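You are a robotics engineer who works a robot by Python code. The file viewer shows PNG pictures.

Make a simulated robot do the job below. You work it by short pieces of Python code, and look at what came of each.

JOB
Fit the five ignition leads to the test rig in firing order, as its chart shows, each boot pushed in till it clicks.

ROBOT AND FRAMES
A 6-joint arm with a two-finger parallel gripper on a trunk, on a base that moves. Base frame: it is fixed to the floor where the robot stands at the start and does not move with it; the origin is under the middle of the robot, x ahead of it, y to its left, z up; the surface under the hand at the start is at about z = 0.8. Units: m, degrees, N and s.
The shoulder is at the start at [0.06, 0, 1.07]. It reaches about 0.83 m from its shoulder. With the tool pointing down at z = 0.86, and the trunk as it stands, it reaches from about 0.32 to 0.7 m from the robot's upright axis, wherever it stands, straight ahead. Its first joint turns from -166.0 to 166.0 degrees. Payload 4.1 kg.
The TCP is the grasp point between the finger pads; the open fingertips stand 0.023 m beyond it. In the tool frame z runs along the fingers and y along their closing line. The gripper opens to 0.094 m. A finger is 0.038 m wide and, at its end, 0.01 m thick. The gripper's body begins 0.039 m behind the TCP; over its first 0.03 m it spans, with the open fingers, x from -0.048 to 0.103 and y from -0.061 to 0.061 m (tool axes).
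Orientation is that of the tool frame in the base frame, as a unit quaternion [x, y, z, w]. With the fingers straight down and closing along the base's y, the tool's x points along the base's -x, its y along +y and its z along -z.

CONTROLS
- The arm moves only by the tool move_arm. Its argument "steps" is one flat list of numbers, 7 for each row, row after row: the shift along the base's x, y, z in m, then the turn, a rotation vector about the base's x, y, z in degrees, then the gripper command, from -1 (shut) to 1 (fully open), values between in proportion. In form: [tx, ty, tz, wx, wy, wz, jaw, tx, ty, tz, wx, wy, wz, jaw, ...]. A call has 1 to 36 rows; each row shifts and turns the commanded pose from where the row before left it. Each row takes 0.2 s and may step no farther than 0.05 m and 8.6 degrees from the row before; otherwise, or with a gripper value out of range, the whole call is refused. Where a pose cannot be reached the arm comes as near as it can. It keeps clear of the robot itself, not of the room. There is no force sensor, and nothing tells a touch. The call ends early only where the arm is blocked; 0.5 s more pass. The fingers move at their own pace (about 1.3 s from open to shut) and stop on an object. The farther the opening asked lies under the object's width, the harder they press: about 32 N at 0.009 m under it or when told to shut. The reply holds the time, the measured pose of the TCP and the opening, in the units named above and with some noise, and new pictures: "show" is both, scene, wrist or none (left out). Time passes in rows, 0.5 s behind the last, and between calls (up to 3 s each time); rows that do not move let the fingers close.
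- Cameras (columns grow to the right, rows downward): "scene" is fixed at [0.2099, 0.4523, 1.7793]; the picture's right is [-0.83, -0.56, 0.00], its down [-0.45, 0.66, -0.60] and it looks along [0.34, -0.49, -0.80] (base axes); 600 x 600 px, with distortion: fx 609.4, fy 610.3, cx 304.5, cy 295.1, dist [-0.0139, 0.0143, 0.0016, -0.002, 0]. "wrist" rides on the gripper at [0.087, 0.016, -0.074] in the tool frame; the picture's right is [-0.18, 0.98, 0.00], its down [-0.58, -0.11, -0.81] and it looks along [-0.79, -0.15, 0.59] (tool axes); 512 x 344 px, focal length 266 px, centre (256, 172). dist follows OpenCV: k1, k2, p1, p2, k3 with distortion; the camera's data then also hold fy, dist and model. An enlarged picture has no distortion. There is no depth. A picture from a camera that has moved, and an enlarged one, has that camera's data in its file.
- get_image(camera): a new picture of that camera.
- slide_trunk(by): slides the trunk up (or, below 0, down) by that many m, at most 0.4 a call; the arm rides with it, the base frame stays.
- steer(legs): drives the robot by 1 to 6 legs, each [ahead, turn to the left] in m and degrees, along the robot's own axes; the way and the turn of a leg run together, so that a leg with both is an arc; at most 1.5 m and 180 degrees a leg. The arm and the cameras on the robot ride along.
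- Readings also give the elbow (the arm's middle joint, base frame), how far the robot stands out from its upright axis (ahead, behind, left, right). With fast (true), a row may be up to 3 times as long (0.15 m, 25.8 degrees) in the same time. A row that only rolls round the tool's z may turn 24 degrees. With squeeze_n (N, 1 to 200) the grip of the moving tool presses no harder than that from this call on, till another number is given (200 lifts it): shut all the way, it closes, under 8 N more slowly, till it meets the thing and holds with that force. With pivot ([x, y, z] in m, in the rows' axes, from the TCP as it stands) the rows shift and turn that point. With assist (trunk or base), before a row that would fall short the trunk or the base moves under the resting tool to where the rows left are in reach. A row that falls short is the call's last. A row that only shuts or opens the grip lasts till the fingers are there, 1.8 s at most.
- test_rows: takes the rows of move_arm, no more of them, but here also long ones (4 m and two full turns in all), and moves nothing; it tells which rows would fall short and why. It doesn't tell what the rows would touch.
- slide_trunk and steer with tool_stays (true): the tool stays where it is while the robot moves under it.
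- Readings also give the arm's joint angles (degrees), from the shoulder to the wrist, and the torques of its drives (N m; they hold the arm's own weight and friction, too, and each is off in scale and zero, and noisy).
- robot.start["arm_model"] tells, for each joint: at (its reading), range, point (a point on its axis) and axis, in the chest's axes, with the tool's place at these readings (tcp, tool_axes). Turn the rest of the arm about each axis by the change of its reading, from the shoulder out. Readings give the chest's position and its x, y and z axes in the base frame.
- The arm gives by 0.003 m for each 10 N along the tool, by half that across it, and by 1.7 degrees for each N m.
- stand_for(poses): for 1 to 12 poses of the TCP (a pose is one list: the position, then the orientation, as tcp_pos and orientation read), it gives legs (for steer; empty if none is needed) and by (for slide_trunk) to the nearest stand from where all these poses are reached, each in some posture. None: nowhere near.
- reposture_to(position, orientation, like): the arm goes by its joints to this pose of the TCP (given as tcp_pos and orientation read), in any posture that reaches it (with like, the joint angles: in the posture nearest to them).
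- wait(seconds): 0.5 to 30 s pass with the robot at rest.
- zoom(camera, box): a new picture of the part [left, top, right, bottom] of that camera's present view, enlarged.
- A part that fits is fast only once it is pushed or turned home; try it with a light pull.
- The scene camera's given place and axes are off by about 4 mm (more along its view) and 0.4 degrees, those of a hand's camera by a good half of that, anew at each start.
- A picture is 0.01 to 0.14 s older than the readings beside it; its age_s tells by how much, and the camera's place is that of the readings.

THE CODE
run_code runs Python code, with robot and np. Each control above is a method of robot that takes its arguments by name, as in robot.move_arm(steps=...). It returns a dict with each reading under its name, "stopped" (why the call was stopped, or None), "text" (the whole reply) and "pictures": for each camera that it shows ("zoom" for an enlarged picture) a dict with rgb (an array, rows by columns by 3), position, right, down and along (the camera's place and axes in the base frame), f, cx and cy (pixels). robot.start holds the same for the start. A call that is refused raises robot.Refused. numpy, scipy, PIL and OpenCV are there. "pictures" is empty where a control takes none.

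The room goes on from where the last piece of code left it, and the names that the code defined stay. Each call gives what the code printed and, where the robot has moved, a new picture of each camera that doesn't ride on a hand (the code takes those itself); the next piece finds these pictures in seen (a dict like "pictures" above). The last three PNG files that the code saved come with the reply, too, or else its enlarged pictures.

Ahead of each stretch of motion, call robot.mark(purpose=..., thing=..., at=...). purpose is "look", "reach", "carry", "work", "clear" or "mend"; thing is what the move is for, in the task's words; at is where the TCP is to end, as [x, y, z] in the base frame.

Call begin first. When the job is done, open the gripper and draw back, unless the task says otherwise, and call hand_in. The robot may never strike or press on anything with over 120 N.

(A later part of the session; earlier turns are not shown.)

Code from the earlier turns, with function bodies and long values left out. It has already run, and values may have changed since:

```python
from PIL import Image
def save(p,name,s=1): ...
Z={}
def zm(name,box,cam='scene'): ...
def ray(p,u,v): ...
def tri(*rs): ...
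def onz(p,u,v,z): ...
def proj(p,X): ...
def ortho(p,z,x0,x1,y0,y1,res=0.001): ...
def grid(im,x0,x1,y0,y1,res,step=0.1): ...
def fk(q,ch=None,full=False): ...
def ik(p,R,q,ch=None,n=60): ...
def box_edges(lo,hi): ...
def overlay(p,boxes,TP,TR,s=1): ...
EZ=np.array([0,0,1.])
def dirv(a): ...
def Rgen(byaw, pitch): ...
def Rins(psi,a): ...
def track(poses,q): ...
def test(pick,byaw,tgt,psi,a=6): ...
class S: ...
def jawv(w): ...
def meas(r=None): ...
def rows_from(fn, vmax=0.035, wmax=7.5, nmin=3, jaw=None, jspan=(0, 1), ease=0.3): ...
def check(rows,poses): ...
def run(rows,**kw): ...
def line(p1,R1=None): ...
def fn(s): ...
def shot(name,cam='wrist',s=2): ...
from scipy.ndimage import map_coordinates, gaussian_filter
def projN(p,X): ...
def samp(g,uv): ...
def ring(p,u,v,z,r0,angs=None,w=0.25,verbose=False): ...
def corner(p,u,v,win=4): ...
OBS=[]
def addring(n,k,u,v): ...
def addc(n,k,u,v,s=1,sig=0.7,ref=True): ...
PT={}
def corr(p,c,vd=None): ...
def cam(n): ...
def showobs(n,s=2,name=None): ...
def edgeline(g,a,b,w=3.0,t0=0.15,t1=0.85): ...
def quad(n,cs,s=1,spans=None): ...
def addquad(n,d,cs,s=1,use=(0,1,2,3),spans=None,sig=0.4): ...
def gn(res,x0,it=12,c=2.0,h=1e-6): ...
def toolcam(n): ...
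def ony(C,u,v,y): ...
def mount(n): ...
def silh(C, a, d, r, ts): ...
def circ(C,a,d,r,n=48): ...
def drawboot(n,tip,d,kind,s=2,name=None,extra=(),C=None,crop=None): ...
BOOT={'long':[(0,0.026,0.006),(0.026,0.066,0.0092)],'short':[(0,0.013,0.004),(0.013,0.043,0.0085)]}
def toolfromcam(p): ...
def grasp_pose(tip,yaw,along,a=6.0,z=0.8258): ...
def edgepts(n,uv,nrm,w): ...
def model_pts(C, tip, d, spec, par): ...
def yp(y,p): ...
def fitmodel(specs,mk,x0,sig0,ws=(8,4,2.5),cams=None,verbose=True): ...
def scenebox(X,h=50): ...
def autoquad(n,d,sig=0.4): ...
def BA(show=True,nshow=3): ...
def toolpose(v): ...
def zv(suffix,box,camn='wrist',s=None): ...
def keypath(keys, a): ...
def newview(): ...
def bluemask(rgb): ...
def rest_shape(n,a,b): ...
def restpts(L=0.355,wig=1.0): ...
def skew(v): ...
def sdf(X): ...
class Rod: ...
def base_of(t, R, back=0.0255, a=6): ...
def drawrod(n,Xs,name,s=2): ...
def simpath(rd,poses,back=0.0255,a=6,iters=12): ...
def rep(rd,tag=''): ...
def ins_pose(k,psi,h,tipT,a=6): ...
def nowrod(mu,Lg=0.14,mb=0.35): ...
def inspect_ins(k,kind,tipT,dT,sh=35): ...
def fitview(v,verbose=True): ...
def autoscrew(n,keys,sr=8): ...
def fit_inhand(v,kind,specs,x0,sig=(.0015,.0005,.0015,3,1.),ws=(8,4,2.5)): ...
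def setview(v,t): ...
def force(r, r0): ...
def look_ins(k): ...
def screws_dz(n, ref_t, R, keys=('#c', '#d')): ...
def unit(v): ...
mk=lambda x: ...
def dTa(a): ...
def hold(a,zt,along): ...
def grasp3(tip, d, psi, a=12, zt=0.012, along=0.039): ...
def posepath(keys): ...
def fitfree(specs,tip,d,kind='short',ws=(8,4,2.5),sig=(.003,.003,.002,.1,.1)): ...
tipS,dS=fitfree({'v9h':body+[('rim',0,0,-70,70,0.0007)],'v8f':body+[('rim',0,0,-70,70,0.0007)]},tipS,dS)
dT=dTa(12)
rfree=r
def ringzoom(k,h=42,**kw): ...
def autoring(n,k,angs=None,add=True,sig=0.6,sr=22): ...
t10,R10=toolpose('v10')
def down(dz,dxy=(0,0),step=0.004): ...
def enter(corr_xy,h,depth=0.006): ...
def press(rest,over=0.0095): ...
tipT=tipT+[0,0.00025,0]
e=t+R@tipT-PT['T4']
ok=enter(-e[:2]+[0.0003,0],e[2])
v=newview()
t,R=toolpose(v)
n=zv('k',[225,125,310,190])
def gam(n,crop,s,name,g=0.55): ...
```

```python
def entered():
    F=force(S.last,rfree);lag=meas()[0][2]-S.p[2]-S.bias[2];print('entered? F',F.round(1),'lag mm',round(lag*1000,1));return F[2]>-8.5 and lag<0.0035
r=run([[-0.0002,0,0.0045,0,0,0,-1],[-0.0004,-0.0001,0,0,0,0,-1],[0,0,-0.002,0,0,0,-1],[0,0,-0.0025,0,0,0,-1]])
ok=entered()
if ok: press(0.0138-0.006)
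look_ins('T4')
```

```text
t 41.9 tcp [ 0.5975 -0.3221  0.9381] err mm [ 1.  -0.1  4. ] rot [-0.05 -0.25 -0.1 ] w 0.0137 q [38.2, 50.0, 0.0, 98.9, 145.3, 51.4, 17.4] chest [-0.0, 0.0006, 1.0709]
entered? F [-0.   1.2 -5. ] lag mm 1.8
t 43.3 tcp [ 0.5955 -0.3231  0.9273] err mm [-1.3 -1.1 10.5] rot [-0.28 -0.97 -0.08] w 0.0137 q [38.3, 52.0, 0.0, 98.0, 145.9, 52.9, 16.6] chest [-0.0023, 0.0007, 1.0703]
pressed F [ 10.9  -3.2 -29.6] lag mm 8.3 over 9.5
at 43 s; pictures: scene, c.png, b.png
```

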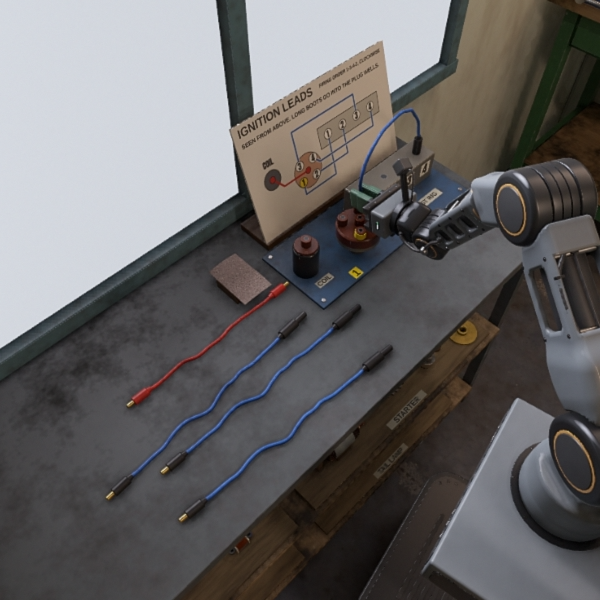

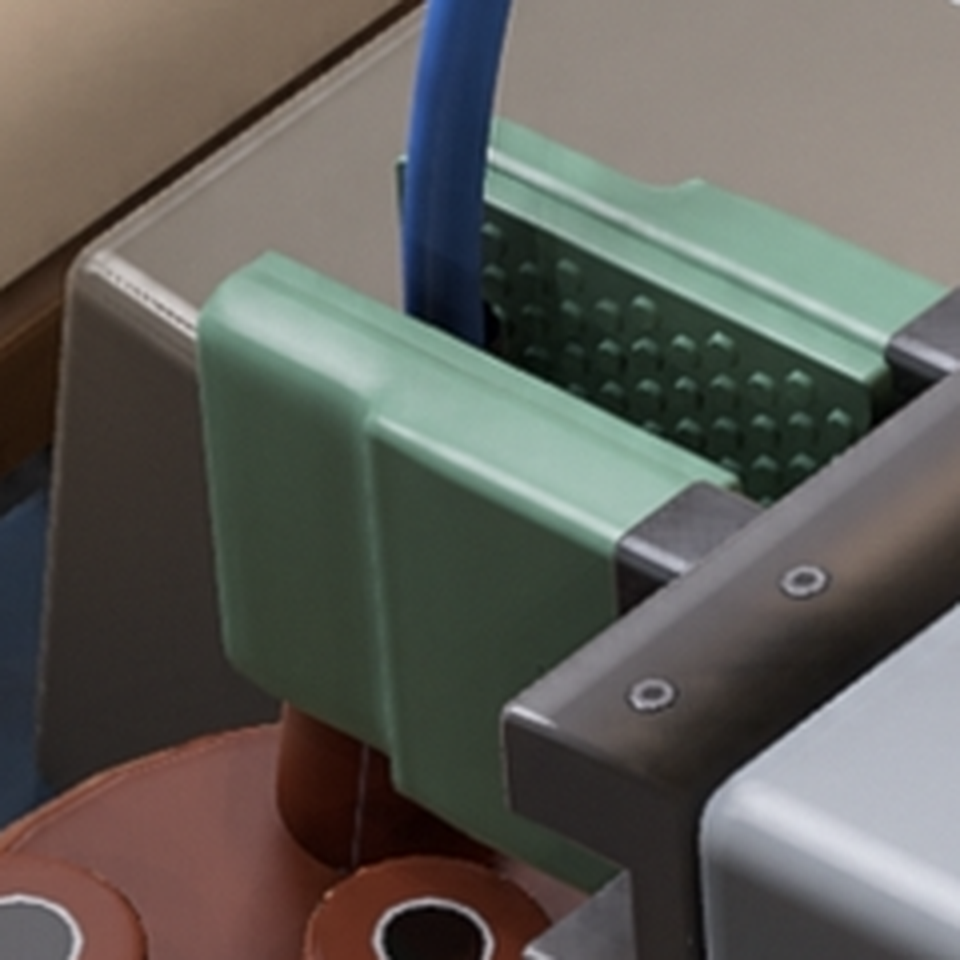

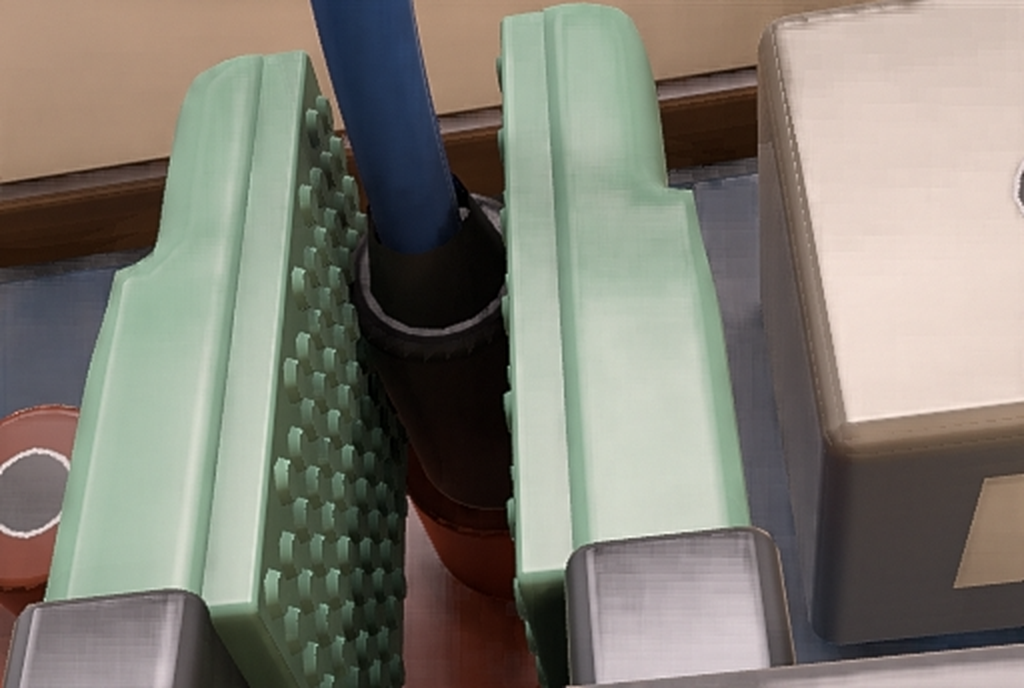

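```python
def handz():
    n=zv('z%d'%len(S.log),scenebox(meas()[0]+EZ*0.0),'scene');return screws_dz(n,*meas())[1]
z0=handz();print(z0)
def pull(dz):
    r=run([[-0.0003,0,dz*0.4,0,0,0,-1],[0,0,dz*0.35,0,0,0,-1],[0,0,dz*0.25,0,0,0,-1]]);F=force(r,rfree);print('pull F',F.round(1));return F
robot.mark(purpose='work',thing='light pull on the boot in tower 4',at=[float(x) for x in S.p+EZ*0.012])
pull(0.012);print(handz());look_ins('T4')
```

```text
0.9287117162692076
t 44.2 tcp [ 0.596  -0.3232  0.9275] err mm [-0.5 -1.2 -1.3] rot [ 0.02 -0.26 -0.19] w 0.0137 q [38.2, 51.1, 0.0, 98.6, 145.5, 51.8, 17.1] chest [0.0002, -0.0001, 1.0694]
pull F [-7.8  4.6  7.2]
0.9293424307821766
at 44 s; pictures: scene, c.png, b.png
```

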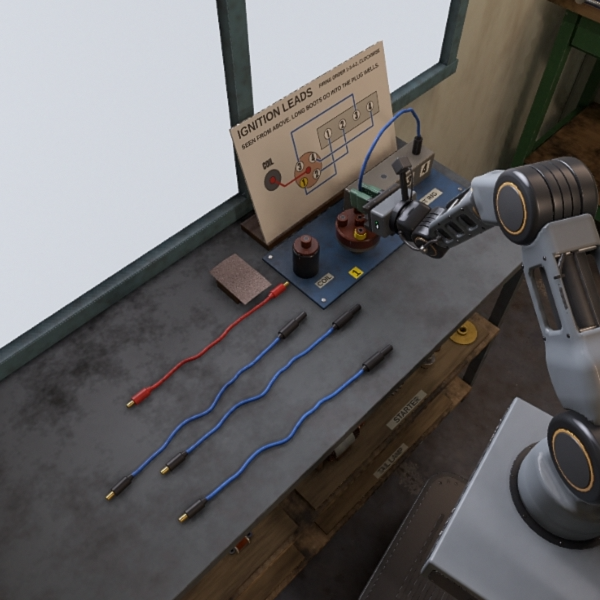

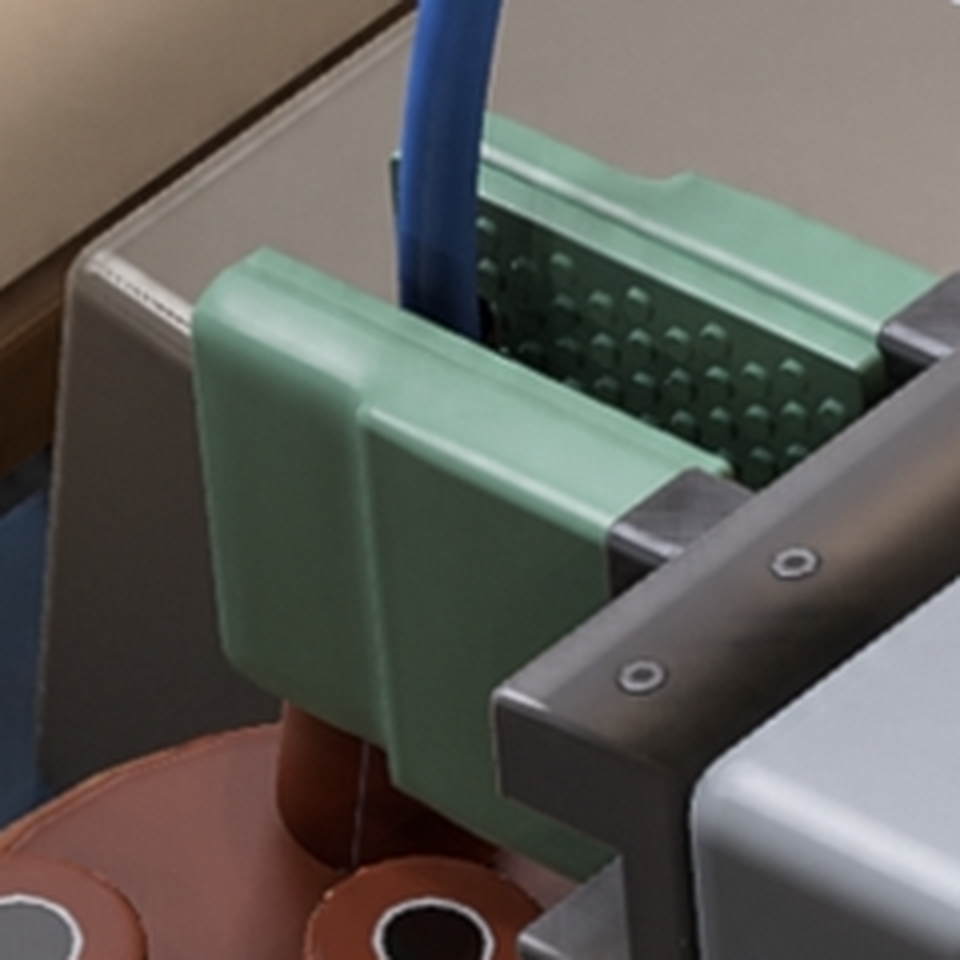

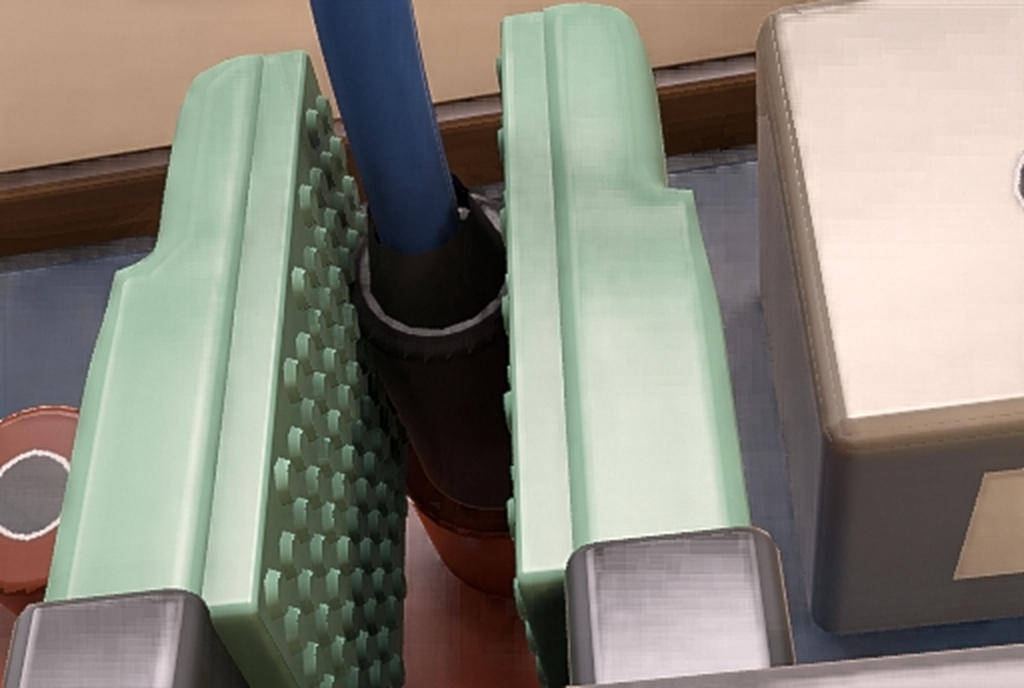

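```python
def flatboot(n,tip,yaw,kind,name=None):
    r=BOOT[kind][1][2];L0=BOOT[kind][0][1];L1=BOOT[kind][1][1]
    sp=[('side',1,0,L0+.004,L1-.004),('side',1,1,L0+.004,L1-.004),('side',0,0,.002,L0-.006),('side',0,1,.002,L0-.006)]
    C=cam(n);w=unit(C['position']-tip);facing=(w@dirv(yaw))>0
    sp+=[('rim',0,0,130,230,0.0007)] if facing else [('rim',0,0,-60,60,0.0007)]
    mk=lambda x:(np.r_[x[:2],tip[2]],dirv(x[2]),BOOT[kind]);x=fitmodel({n:sp},mk,[*tip[:2],yaw],[.003,.003,3],ws=(8,4,2.5))
    tp,d=mk(x)[:2]
    if name:
        u,v=projN(C,tp-d*0.035).astype(int);drawboot(n,tp,d,kind,3,name,crop=(max(0,u-130),max(0,v-130),u+130,v+130))
    return tp,x[2]
tip0=onz(cam('l1'),396,322,0.8094);n=zv('D',scenebox(tip0),'scene');tipD,yawD=flatboot(n,tip0,-103.7,'long','a.png')
def laidrod(g,R,mu,Lg=0.14,mb=0.35,L=0.355,back=0.0255):
    rd=Rod(Lg,mb,L,mu=mu)
    for i in range(4): rd.step(*base_of(g,R,back),15)
    return rd
tipL=np.array([-0.0502,0,0.0219])
g,Rg=grasp_pose(tipD,yawD,0.050);psi=-12
p1,R1=ins_pose('W3',psi,0.008,tipL);print(g,p1)
def simkeys(rd,keys,n=36,back=0.0255):
    f=keypath(keys,6);tr=[]
    for s in np.linspace(0,1,n): rd.step(*base_of(*f(s),back),10);tr.append(rd.X[-1].copy())
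    return np.array(tr)
for name,mid in [('direct',[([0.44,-0.36,0.935],-140,-80),([0.50,-0.47,0.945],-175,-84)]),('wide',[([0.42,-0.38,0.935],-143,-80),([0.44,-0.53,0.945],-175,-84),([0.53,-0.525,0.945],-187,-84)])]:
  for mu in (0.6,1.0):
    rd=laidrod(g,Rg,mu)
    keys=[(g,yawD,6),(g+[0,-0.01,0.04],yawD,0),([0.42,-0.21,0.91],-110,-42)]+mid+[(p1,psi-180,-84)]
    tr=simkeys(rd,keys);simpath(rd,[(p1-EZ*h,R1) for h in np.linspace(0,0.036,4)]);rep(rd,name+' %.1f'%mu)
print(tr[::3].round(3))
```

```text
fit [   0.41     -0.1274 -103.6605] med|res| 0.65 sd [0.0001 0.0001 0.1453]
[ 0.4222 -0.0771  0.8258] [ 0.5951 -0.502   0.936 ]
direct 0.6 tip [ 0.5214 -0.2519  0.8036] cone [ 0.5293 -0.2757  0.8445] az 108.0 dip 59.0 top 0.996 r to cap 0.064 contacts [18]
direct 1.0 tip [ 0.5181 -0.2438  0.8036] cone [ 0.527  -0.2702  0.8427] az 109.0 dip 55.0 top 0.993 r to cap 0.069 contacts [18]
wide 0.6 tip [ 0.5003 -0.2649  0.8036] cone [ 0.5096 -0.2866  0.8453] az 113.0 dip 61.0 top 0.997 r to cap 0.081 contacts [18]
wide 1.0 tip [ 0.4912 -0.2625  0.8036] cone [ 0.502  -0.2857  0.8442] az 115.0 dip 58.0 top 0.995 r to cap 0.089 contacts [18]
[[ 0.522  0.333  0.809]
 [ 0.516  0.31   0.808]
 [ 0.508  0.267  0.807]
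 [ 0.5    0.207  0.805]
 [ 0.494  0.142  0.804]
 [ 0.495  0.069  0.804]
 [ 0.499 -0.012  0.804]
 [ 0.501 -0.088  0.804]
 [ 0.499 -0.184  0.804]
 [ 0.492 -0.256  0.804]
 [ 0.491 -0.261  0.804]
 [ 0.491 -0.263  0.804]]
at 44 s; pictures: a.png
```

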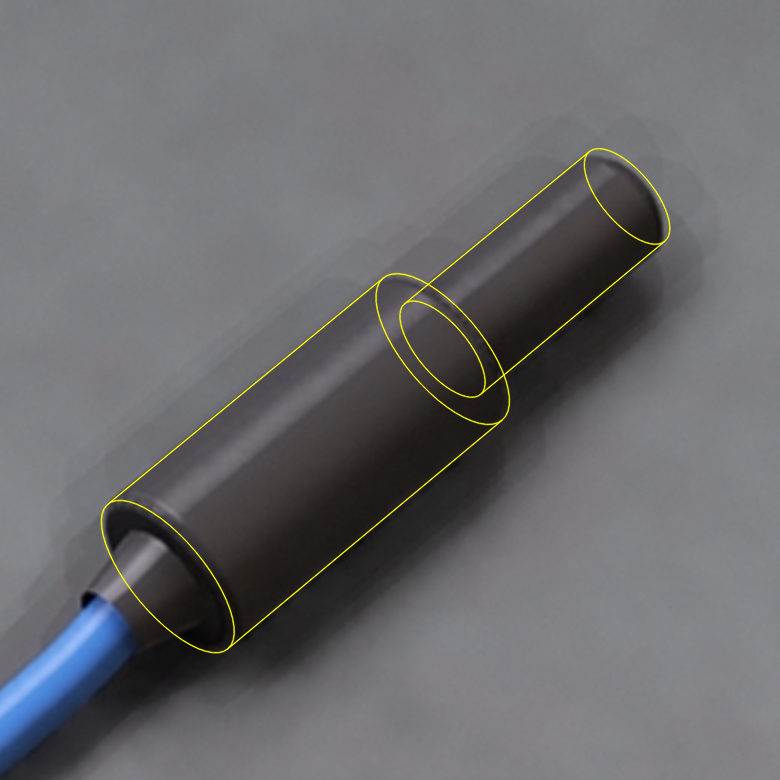

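```python
for name,mid in [('a',[([0.37,-0.36,0.935],-143,-80),([0.39,-0.51,0.945],-175,-84),([0.52,-0.525,0.945],-187,-84)]),('b',[([0.36,-0.36,0.935],-143,-80),([0.39,-0.545,0.945],-178,-84),([0.52,-0.535,0.945],-187,-84)]),('c',[([0.36,-0.36,0.935],-143,-80),([0.43,-0.50,0.945],-175,-84)])]:
  for mu in (0.6,1.0):
    rd=laidrod(g,Rg,mu)
    keys=[(g,yawD,6),(g+[-0.002,-0.01,0.04],yawD,0),([0.385,-0.21,0.91],-110,-42)]+mid+[(p1,psi-180,-84)]
    tr=simkeys(rd,keys);simpath(rd,[(p1-EZ*h,R1) for h in np.linspace(0,0.036,4)]);rep(rd,name+' %.1f'%mu)
  print(tr[::3,:2].round(3).tolist())
```

```text
a 0.6 tip [ 0.464  -0.2732  0.8036] cone [ 0.4778 -0.2962  0.8434] az 121.0 dip 56.0 top 0.994 r to cap 0.112 contacts [18]
a 1.0 tip [ 0.4535 -0.2751  0.8036] cone [ 0.4689 -0.2986  0.8425] az 123.0 dip 54.0 top 0.992 r to cap 0.121 contacts [18]
[[0.522, 0.333], [0.516, 0.306], [0.504, 0.256], [0.489, 0.189], [0.478, 0.123], [0.472, 0.049], [0.468, -0.029], [0.463, -0.107], [0.452, -0.205], [0.447, -0.246], [0.448, -0.257], [0.453, -0.274]]
b 0.6 tip [ 0.4543 -0.2834  0.8036] cone [ 0.4686 -0.3048  0.8441] az 124.0 dip 57.0 top 0.995 r to cap 0.122 contacts [18]
b 1.0 tip [ 0.4436 -0.2851  0.8036] cone [ 0.4596 -0.3073  0.8431] az 126.0 dip 55.0 top 0.993 r to cap 0.131 contacts [18]
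[[0.522, 0.333], [0.515, 0.304], [0.503, 0.25], [0.488, 0.18], [0.476, 0.109], [0.469, 0.028], [0.463, -0.052], [0.455, -0.141], [0.445, -0.24], [0.441, -0.277], [0.441, -0.277], [0.444, -0.285]]
c 0.6 tip [ 0.4718 -0.2663  0.8036] cone [ 0.4851 -0.2903  0.843 ] az 119.0 dip 55.0 top 0.993 r to cap 0.105 contacts [18]
c 1.0 tip [ 0.465  -0.2665  0.8036] cone [ 0.4794 -0.2911  0.8423] az 120.0 dip 54.0 top 0.992 r to cap 0.111 contacts [18]
[[0.522, 0.333], [0.516, 0.308], [0.505, 0.261], [0.492, 0.199], [0.48, 0.135], [0.471, 0.065], [0.466, -0.01], [0.46, -0.079], [0.452, -0.161], [0.45, -0.224], [0.45, -0.232], [0.455, -0.247]]
at 44 s; pictures: none, as the robot has not moved
```

```python
S.bias=np.array([0.0008,-0.0007,0.0014])
g,Rg=grasp_pose(tipD,yawD,0.050,z=0.8255);g=g-S.bias
robot.mark(purpose='clear',thing='short boot in tower 4',at=[float(x) for x in S.p-S.R[:,2]*0.06])
r=run([[0,0,-0.0015,0,0,0,jawv(0.028)],[0,0,0,0,0,0,jawv(0.028)]])
keys=[(S.p,-191,-78),(S.p-S.R[:,2]*0.05+EZ*0.006,-190,-76),([0.48,-0.25,0.97],-155,-58),([0.43,-0.11,0.93],-112,-10),(g+EZ*0.04,yawD,6),(g,yawD,6)]
rows,poses=rows_from(keypath(keys,6),vmax=0.03,jaw=jawv(0.038),jspan=(0.3,0.7));Q=check(rows,poses)
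print(robot.test_rows(steps=[float(x) for x in rows.ravel()])['text'])
robot.mark(purpose='reach',thing='long boot of the second blue ignition lead',at=[float(x) for x in g])
r=run(rows);v=newview();n=zv('a',[170,80,350,200]);drawboot(n,tipD,dirv(yawD),'long',2,'a.png');zv('s',[320,90,460,260],'scene',2)
```

```text
t 45.2 tcp [ 0.5971 -0.3221  0.9289] err mm [ 0.6 -0.1  1.6] rot [ 0.04 -0.1  -0.18] w 0.0288 q [38.1, 51.2, 0.0, 98.4, 145.6, 51.7, 17.1] chest [-0.0001, 0.0002, 1.0698]
rows 24 end q [  9.  36.   0. 123. -16.  23. 109.] margins [116.  68.  23.  19.  60.  63.] maxstep 12.0 ikerr 0.0
every row is in reach
t 50.3 tcp [ 0.4212 -0.0769  0.8254] err mm [-0.2 -0.4  1.3] rot [-0.05 -0.07 -0.16] w 0.0382 q [9.2, 36.1, 0.0, 122.3, -15.6, 22.7, 109.1] chest [-0.0001, 0.0002, 1.0698]
v13 tool [ 0.4217 -0.077   0.8257] cam-cmd [ 0.2 -0.3  2.5] [-0.08 -0.04 -0.17]
at 50 s; pictures: scene, a.png, v13s.png
```

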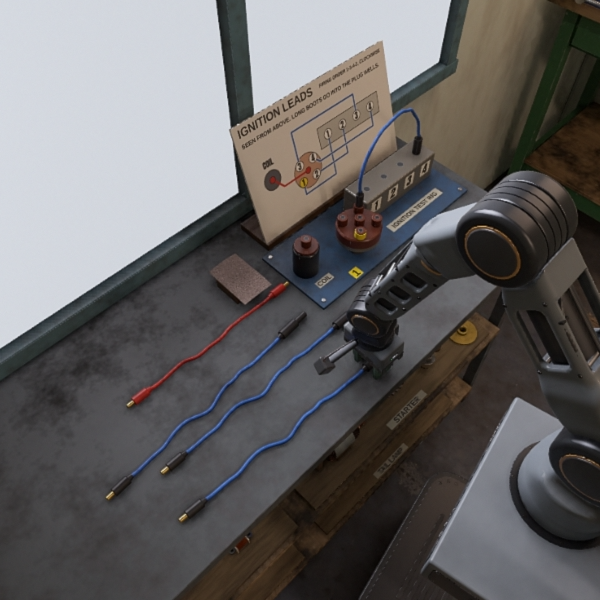

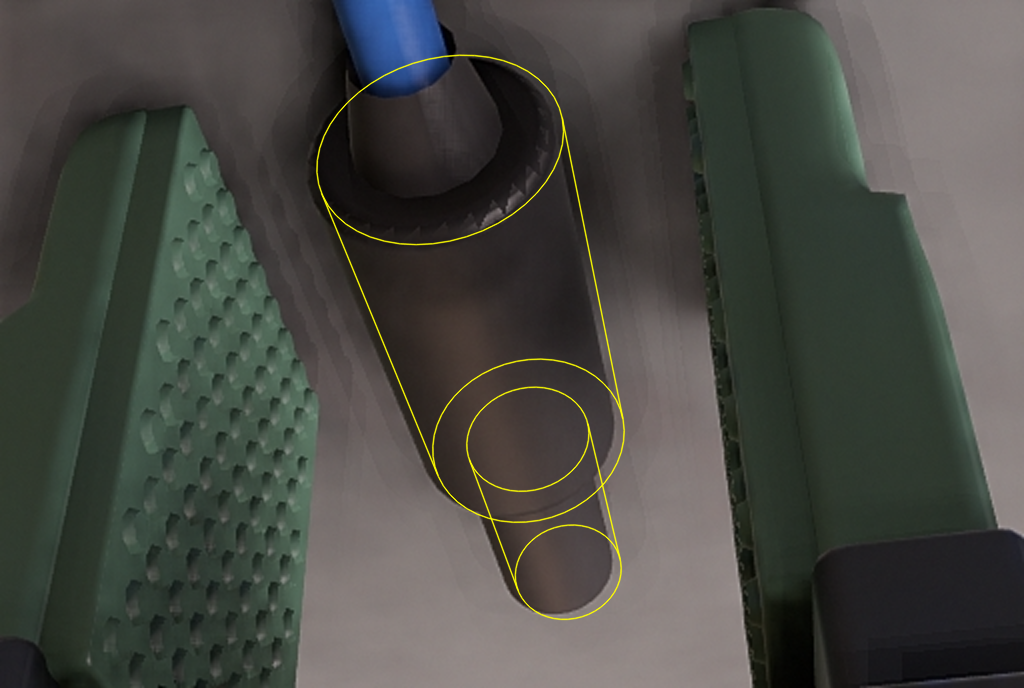

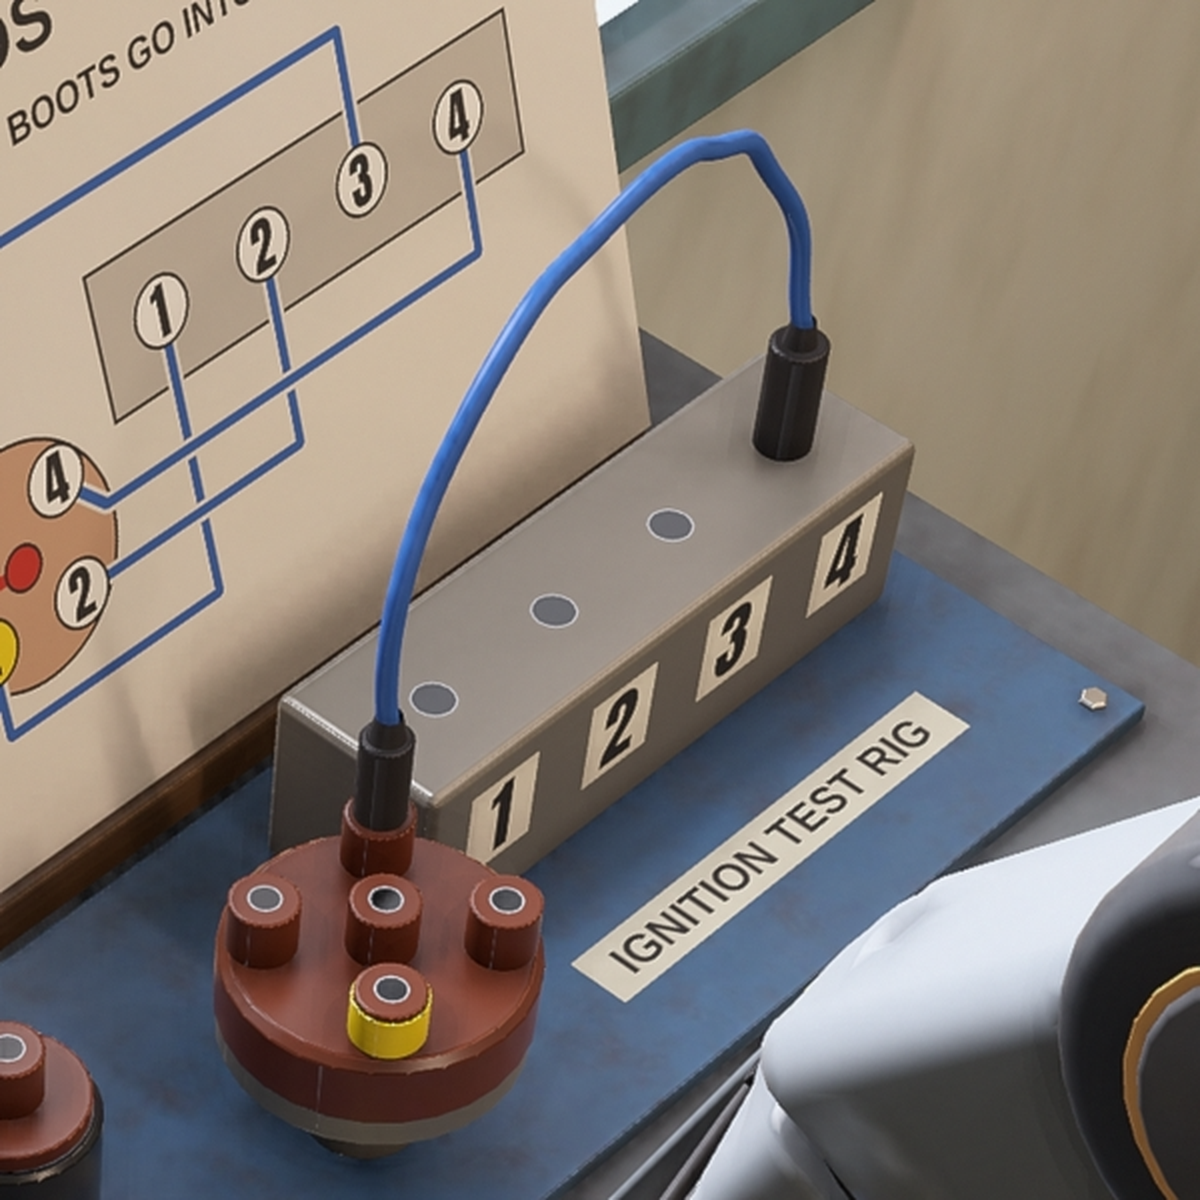

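```python
r=run([[0,0,0,0,0,0,-1]])
psi=-12;S.bias=np.array([0.0008,-0.0009,0.0006])
p1,R1=ins_pose('W3',psi,0.007,tipL);p1=p1-S.bias
keys=[(S.p,yawD,6),(S.p+[-0.002,-0.01,0.04],yawD,0),([0.385,-0.21,0.91],-112,-42),([0.365,-0.36,0.935],-143,-80),([0.405,-0.505,0.947],-175,-84),([0.53,-0.518,0.947],-188,-84),(p1,psi-180,-84)]
rows,poses=rows_from(keypath(keys,6),vmax=0.03);Q=check(rows,poses)
print(robot.test_rows(steps=[float(x) for x in rows.ravel()])['text'])
print(np.array([p+R@tipL for p,R in poses[-6:]]).round(3))
if r['grip_width']>0.014 and len(rows)<=36:
    robot.mark(purpose='carry',thing='long boot of the second blue lead to plug well 3',at=[float(x) for x in p1])
    r=run(rows);rfree=r;v=newview();tipT=tipL.copy();dT=dTa(6);inspect_ins('W3','long',tipT,dT)
```

```text
t 51.3 tcp [ 0.4214 -0.0767  0.8254] err mm [-0.  -0.2  1.3] rot [-0.05 -0.07 -0.16] w 0.0165 q [9.2, 36.1, 0.0, 122.3, -15.5, 22.7, 109.0] chest [-0.0001, 0.0002, 1.0697]
rows 29 end q [ 52.  70.   0.  59. 122.  49.  41.] margins [91. 48. 23. 42. 24. 65.] maxstep 18.0 ikerr 0.0
every row is in reach
[[ 0.512 -0.519  0.895]
 [ 0.541 -0.52   0.895]
 [ 0.57  -0.518  0.892]
 [ 0.593 -0.511  0.887]
 [ 0.606 -0.506  0.883]
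 [ 0.61  -0.504  0.882]]
t 57.5 tcp [ 0.5952 -0.5008  0.9347] err mm [0.9 0.3 0.3] rot [-0.13 -0.04  0.3 ] w 0.0165 q [52.0, 70.6, 0.0, 58.8, 122.1, 49.3, 41.0] chest [0.0001, 0.0001, 1.0697]
v14 tool [ 0.5946 -0.5019  0.9349] cam-cmd [-1.5 -2.3  0.8] [-0.07  0.02  0.27]
tip - socket mm [-0.54  0.06  6.95] axis [-0.0004 -0.0013 -1.    ]
at 58 s; pictures: scene, a.png, b.png, c.png
```

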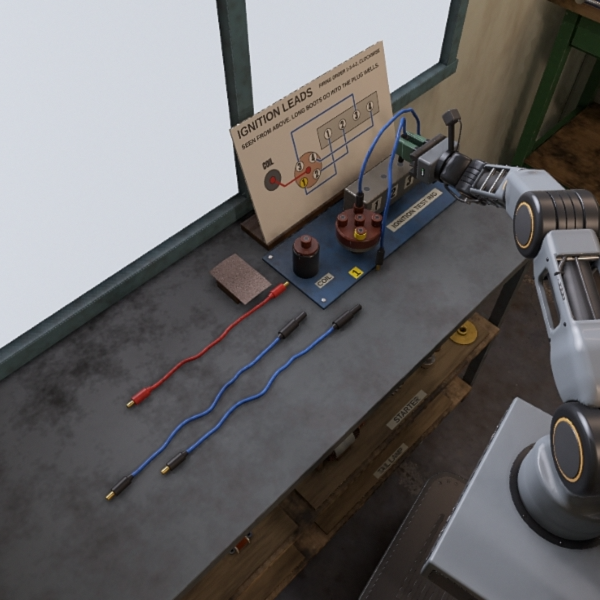

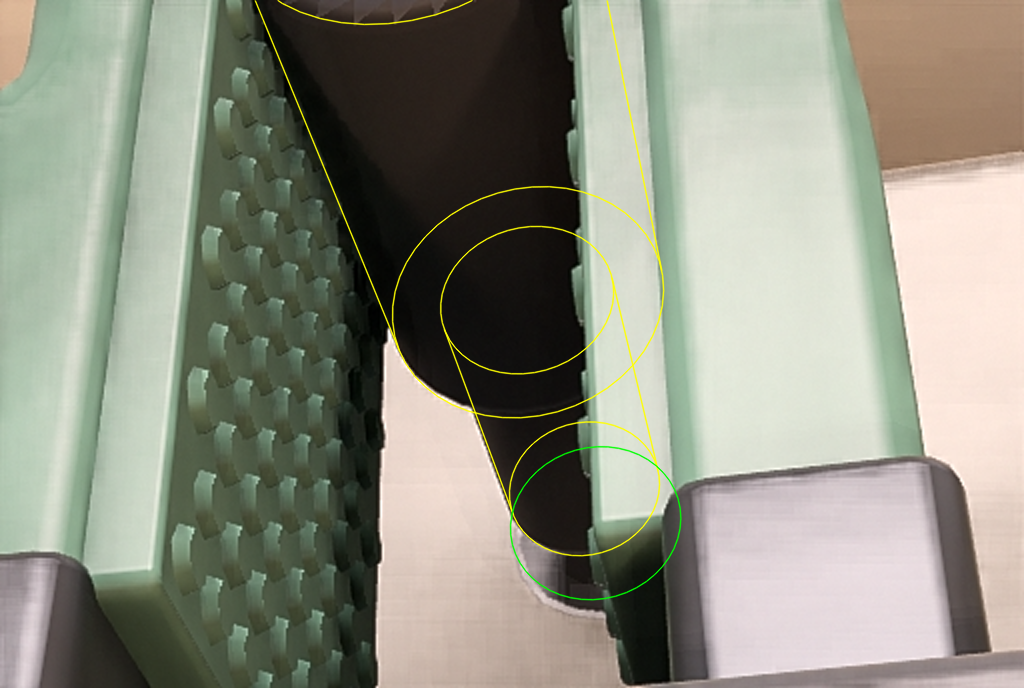

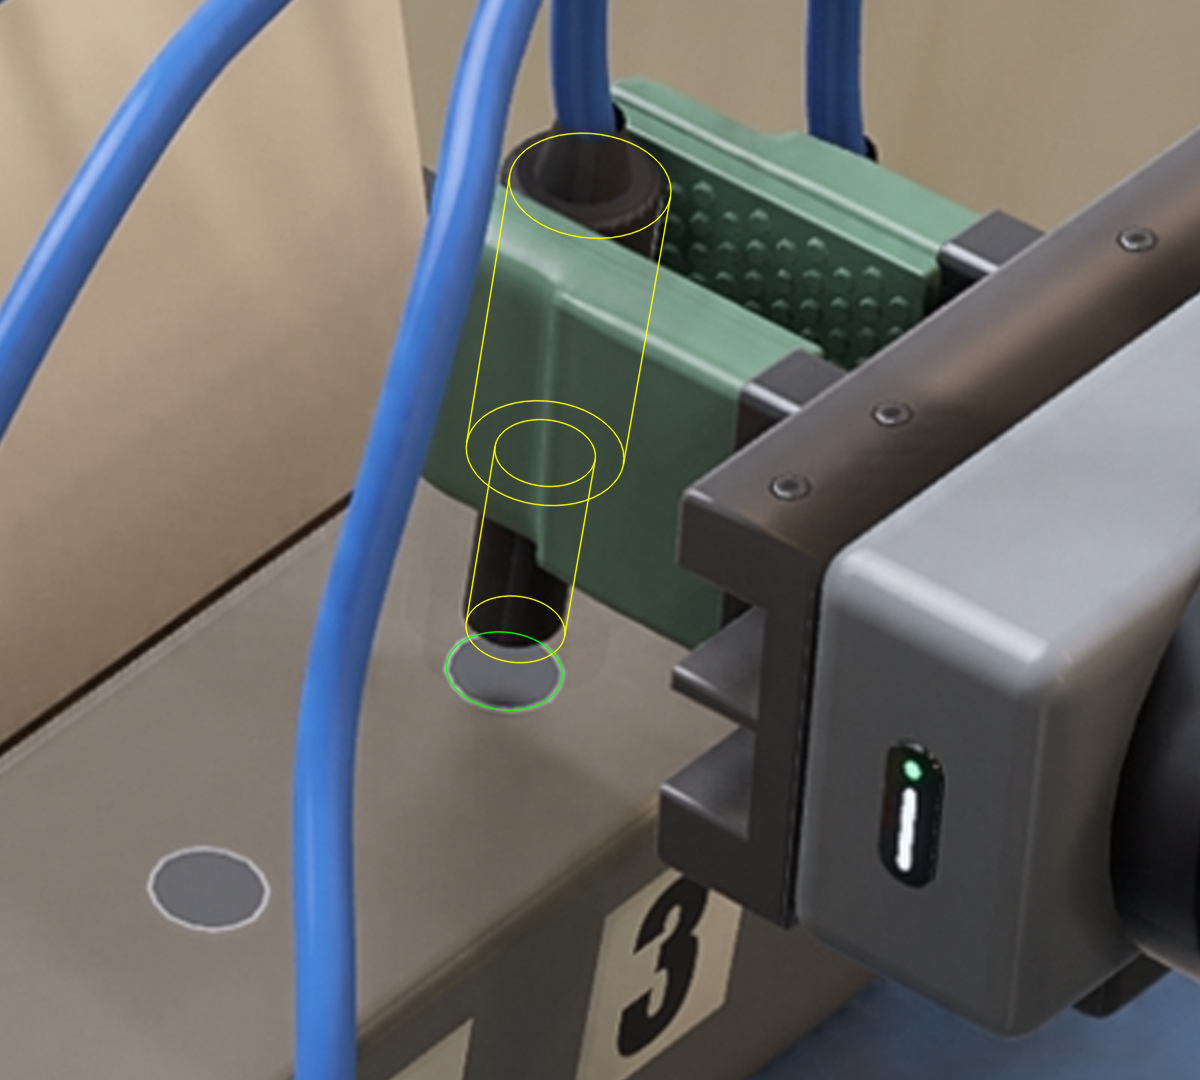

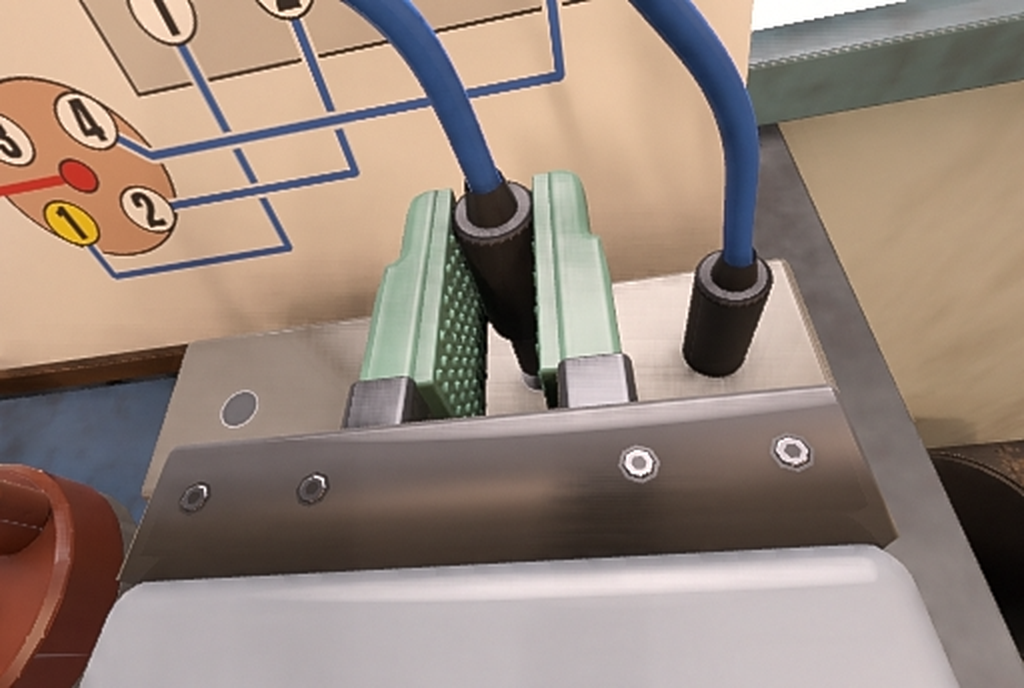

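```python
def visible_angles(n,k,mask_fn):
    th=np.arange(0,360,3);D=np.stack([np.cos(np.radians(th)),np.sin(np.radians(th)),0*th],-1);uv=projN(cam(n),PT[k]+D*(0.007 if k[0]=='W' else 0.0046))
    return th[mask_fn(uv)]
ringzoom('W1');autoscrew('v14t',['#a','#b','#c','#d'][1:]);fitview('v14')
ang=visible_angles('v14h','W3',lambda uv:(uv[:,0]<298)&(uv[:,1]>272));print(ang)
autoring('v14h','W3',ang,sr=5,add=False)
specs={'v14h':[('side',0,1,.001,.012),('rim',0,0,0,75),('rim',1,0,15,75,0.002)],'v14t':[('side',0,1,.002,.016),('side',0,0,.002,.008),('rim',0,0,-70,70),('side',1,0,.058,.064)]}
x,tipT,dT=fit_inhand('v14','long',specs,[*tipL,6,0],sig=(.001,.0005,.001,1,.5))
def report(k,kind,v=None):
    v=v or 'v%d'%S.vid;t,R=toolpose(v);e=t+R@tipT-PT[k];print('tip - socket mm',(e*1000).round(2),'axis',R@dT,'bias',((t-S.p)*1000).round(2))
    r0=0.00705 if k[0]=='W' else 0.00462
    drawboot(v+'h',t+R@tipT,R@dT,kind,4,'a.png',[(PT[k],EZ,r0)],crop=(170,130,380,330));drawboot(v+'t',t+R@tipT,R@dT,kind,5,'b.png',[(PT[k],EZ,r0)],crop=(220,150,400,380));return e
e=report('W3','long')
```

```text
ring [260.76 186.51] r 6.95 n 60 rms 0.076
    v14rW1 W1 shift mm [-1.78 -0.34  0.  ]
#b 2.0 -3.25 -3.25 [498.6378 198.6125]
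#c 2.15 -3.5 -3.25 [416.9945 256.9416]
#d 1.7 -3.25 -3.25 [382.9186 281.3975]
view v14 [ 1.37 -0.09  0.61] [ 0.  0. -0.] res [-0.  -0.   0.1  0.2  0.3  0.1  0.   0.1] true-cmd [ 1.63 -0.94  1.16]
[ 78  81  84  87  90  93  96  99 102 105 108 111 114 117 120 123 126 129 132 135 138 141 144 147 150 153 156 159 162]
ring [298.09 271.69] r 6.3 n 27 rms 0.06
    v14h W3 shift mm [-0.26  0.33  0.  ]
fit [-0.0498  0.      0.0212  6.2594  0.1741] med|res| 0.37 sd [0.0001 0.     0.0001 0.1078 0.1313]
tip - socket mm [0.23 0.05 8.07] axis [ 0.0034 -0.0051 -1.    ] bias [ 1.63 -0.94  1.16]
at 58 s; pictures: a.png, b.png
```

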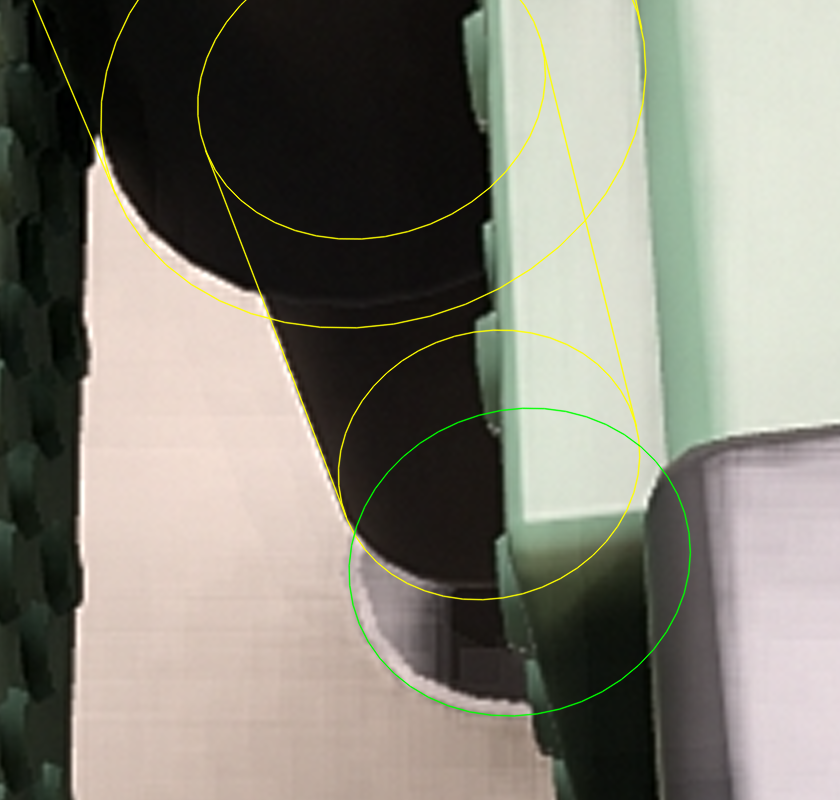

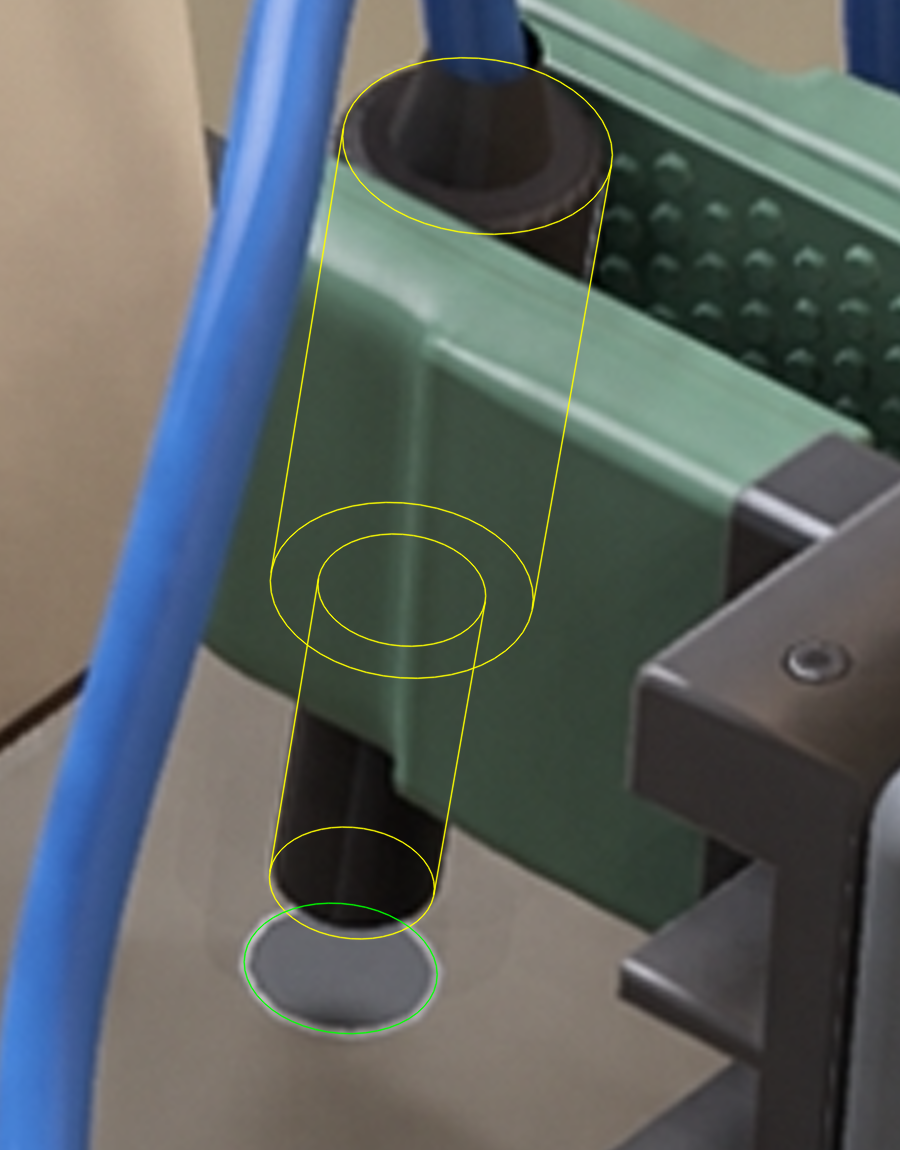

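```python
S.bias=toolpose('v14')[0]-S.p
robot.mark(purpose='work',thing='push the long boot into plug well 3',at=[float(x) for x in S.p-e-EZ*0.028])
ok=enter(-e[:2]+[0.0001,0.0001],e[2],0.007)
if ok: press(0.028-0.007,0.010)
look_ins('W3')
```

```text
t 58.7 tcp [ 0.5948 -0.5002  0.9244] err mm [0.6 0.8 5.1] rot [-0.25 -0.35  0.22] w 0.0165 q [52.1, 72.4, 0.0, 57.6, 122.7, 49.9, 40.2] chest [0.0005, -0.0001, 1.0699]
entered? F [ 5.6 -4.3 -9.9] lag mm 3.9
at 59 s; pictures: scene, c.png, b.png
```

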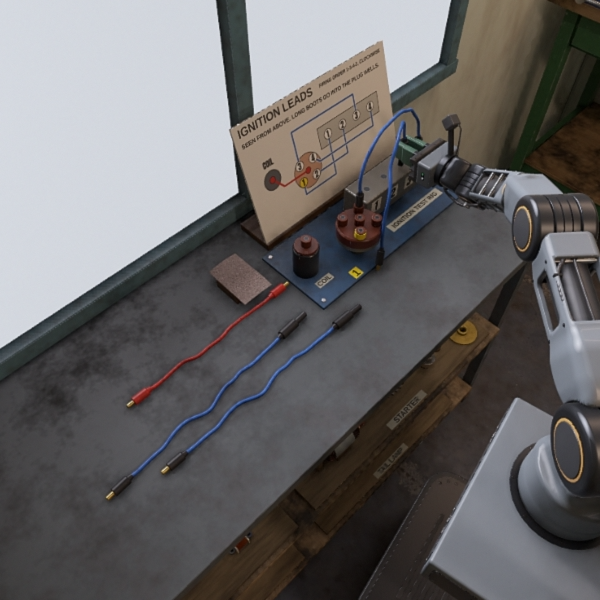

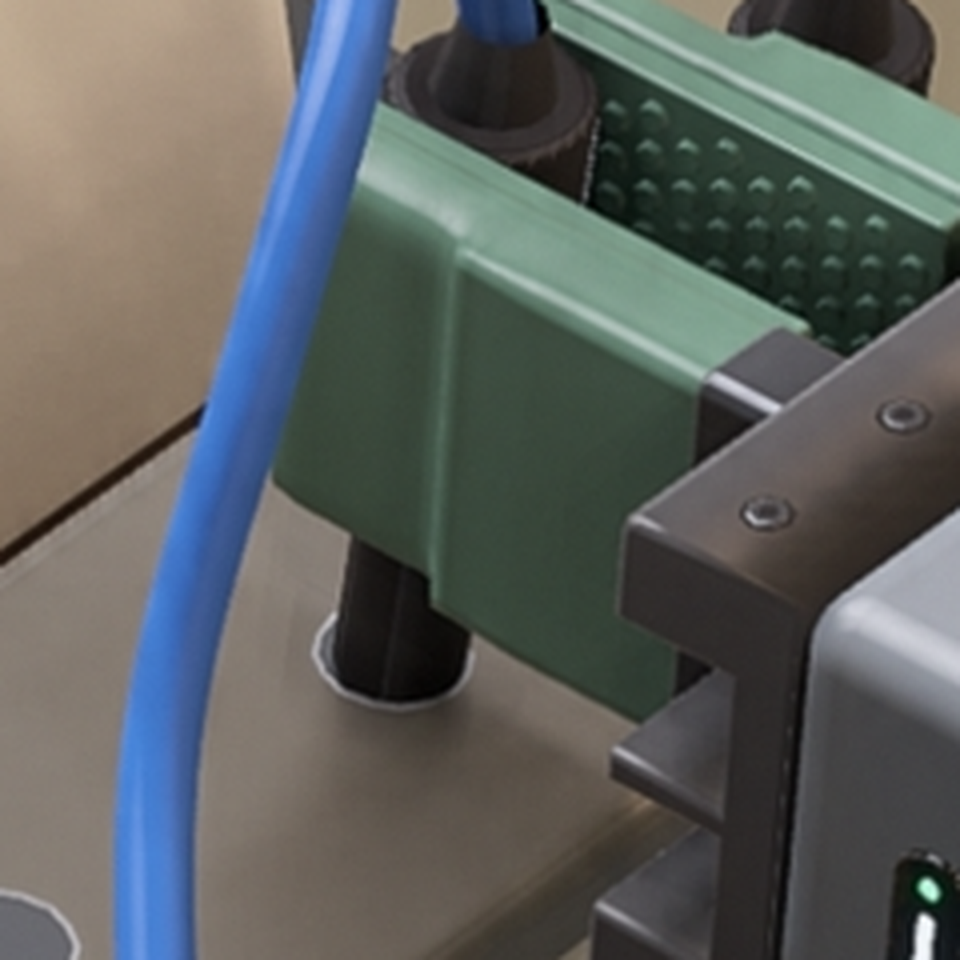

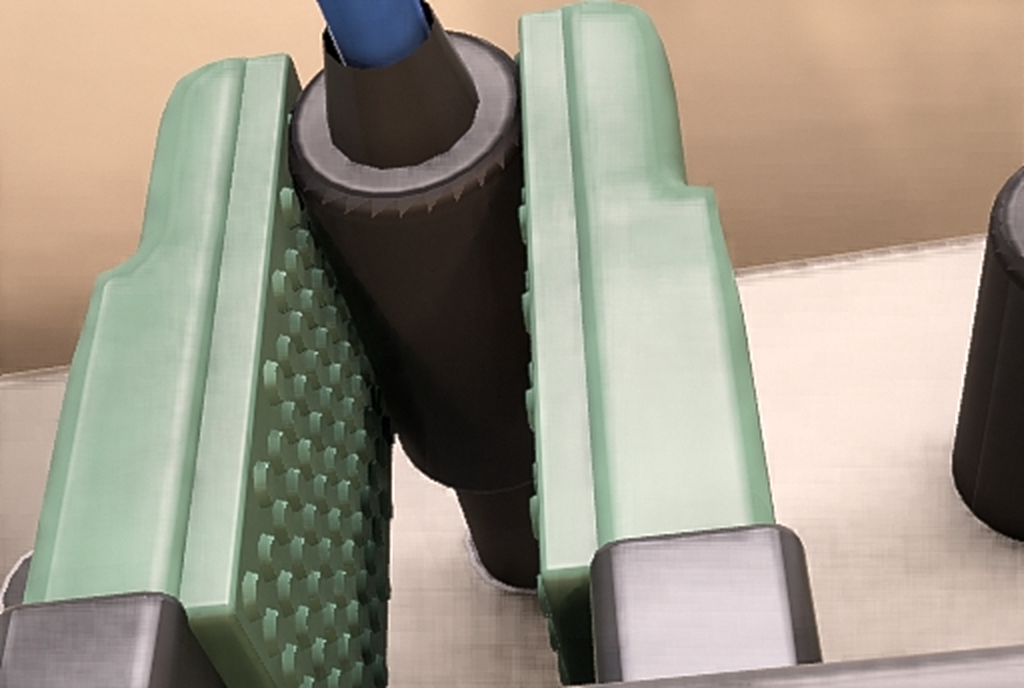

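```python
def remeasure(k,kind,rings,screws=('#b','#c','#d')):
    v=newview();setview(v,0.5*meas()[0]+0.5*toolfromcam(robot.get_image(camera='wrist')['pictures']['wrist'])[0]+[0.001,0.0,0])
    for r_ in rings: ringzoom(r_)
    zv('h',[200,120,320,205]);zv('t',scenebox(PT[k]+EZ*0.02),'scene');autoscrew(v+'t',list(screws));fitview(v)
    return report(k,kind)
e=remeasure('W3','long',['W1']);gam('v15t',(250,290,330,370),11,'c.png',0.8)
```

```text
v15 tool [ 0.5947 -0.5017  0.923 ] cam-cmd [-1.2 -2.3  5.7] [-0.16 -0.33  0.22]
ring [257.1  175.16] r 6.96 n 60 rms 0.085
    v15rW1 W1 shift mm [-0.12  0.11  0.  ]
#b 2.21 0.75 -2.0 [496.5705 224.4669]
#c 2.31 0.25 -1.5 [415.044  283.2254]
#d 2.21 0.5 -2.0 [381.1292 307.1484]
view v15 [-0.03 -0.35  0.35] [-0.01  0.03  0.02] res [ 0.   0.3 -0.   0.6  0.5  0.1  0.3  0.6] true-cmd [ 0.68 -1.09  5.73]
tip - socket mm [-0.56 -0.15 -2.34] axis [ 0.0091 -0.0069 -0.9999] bias [ 0.68 -1.09  5.73]
at 59 s; pictures: a.png, b.png, c.png
```

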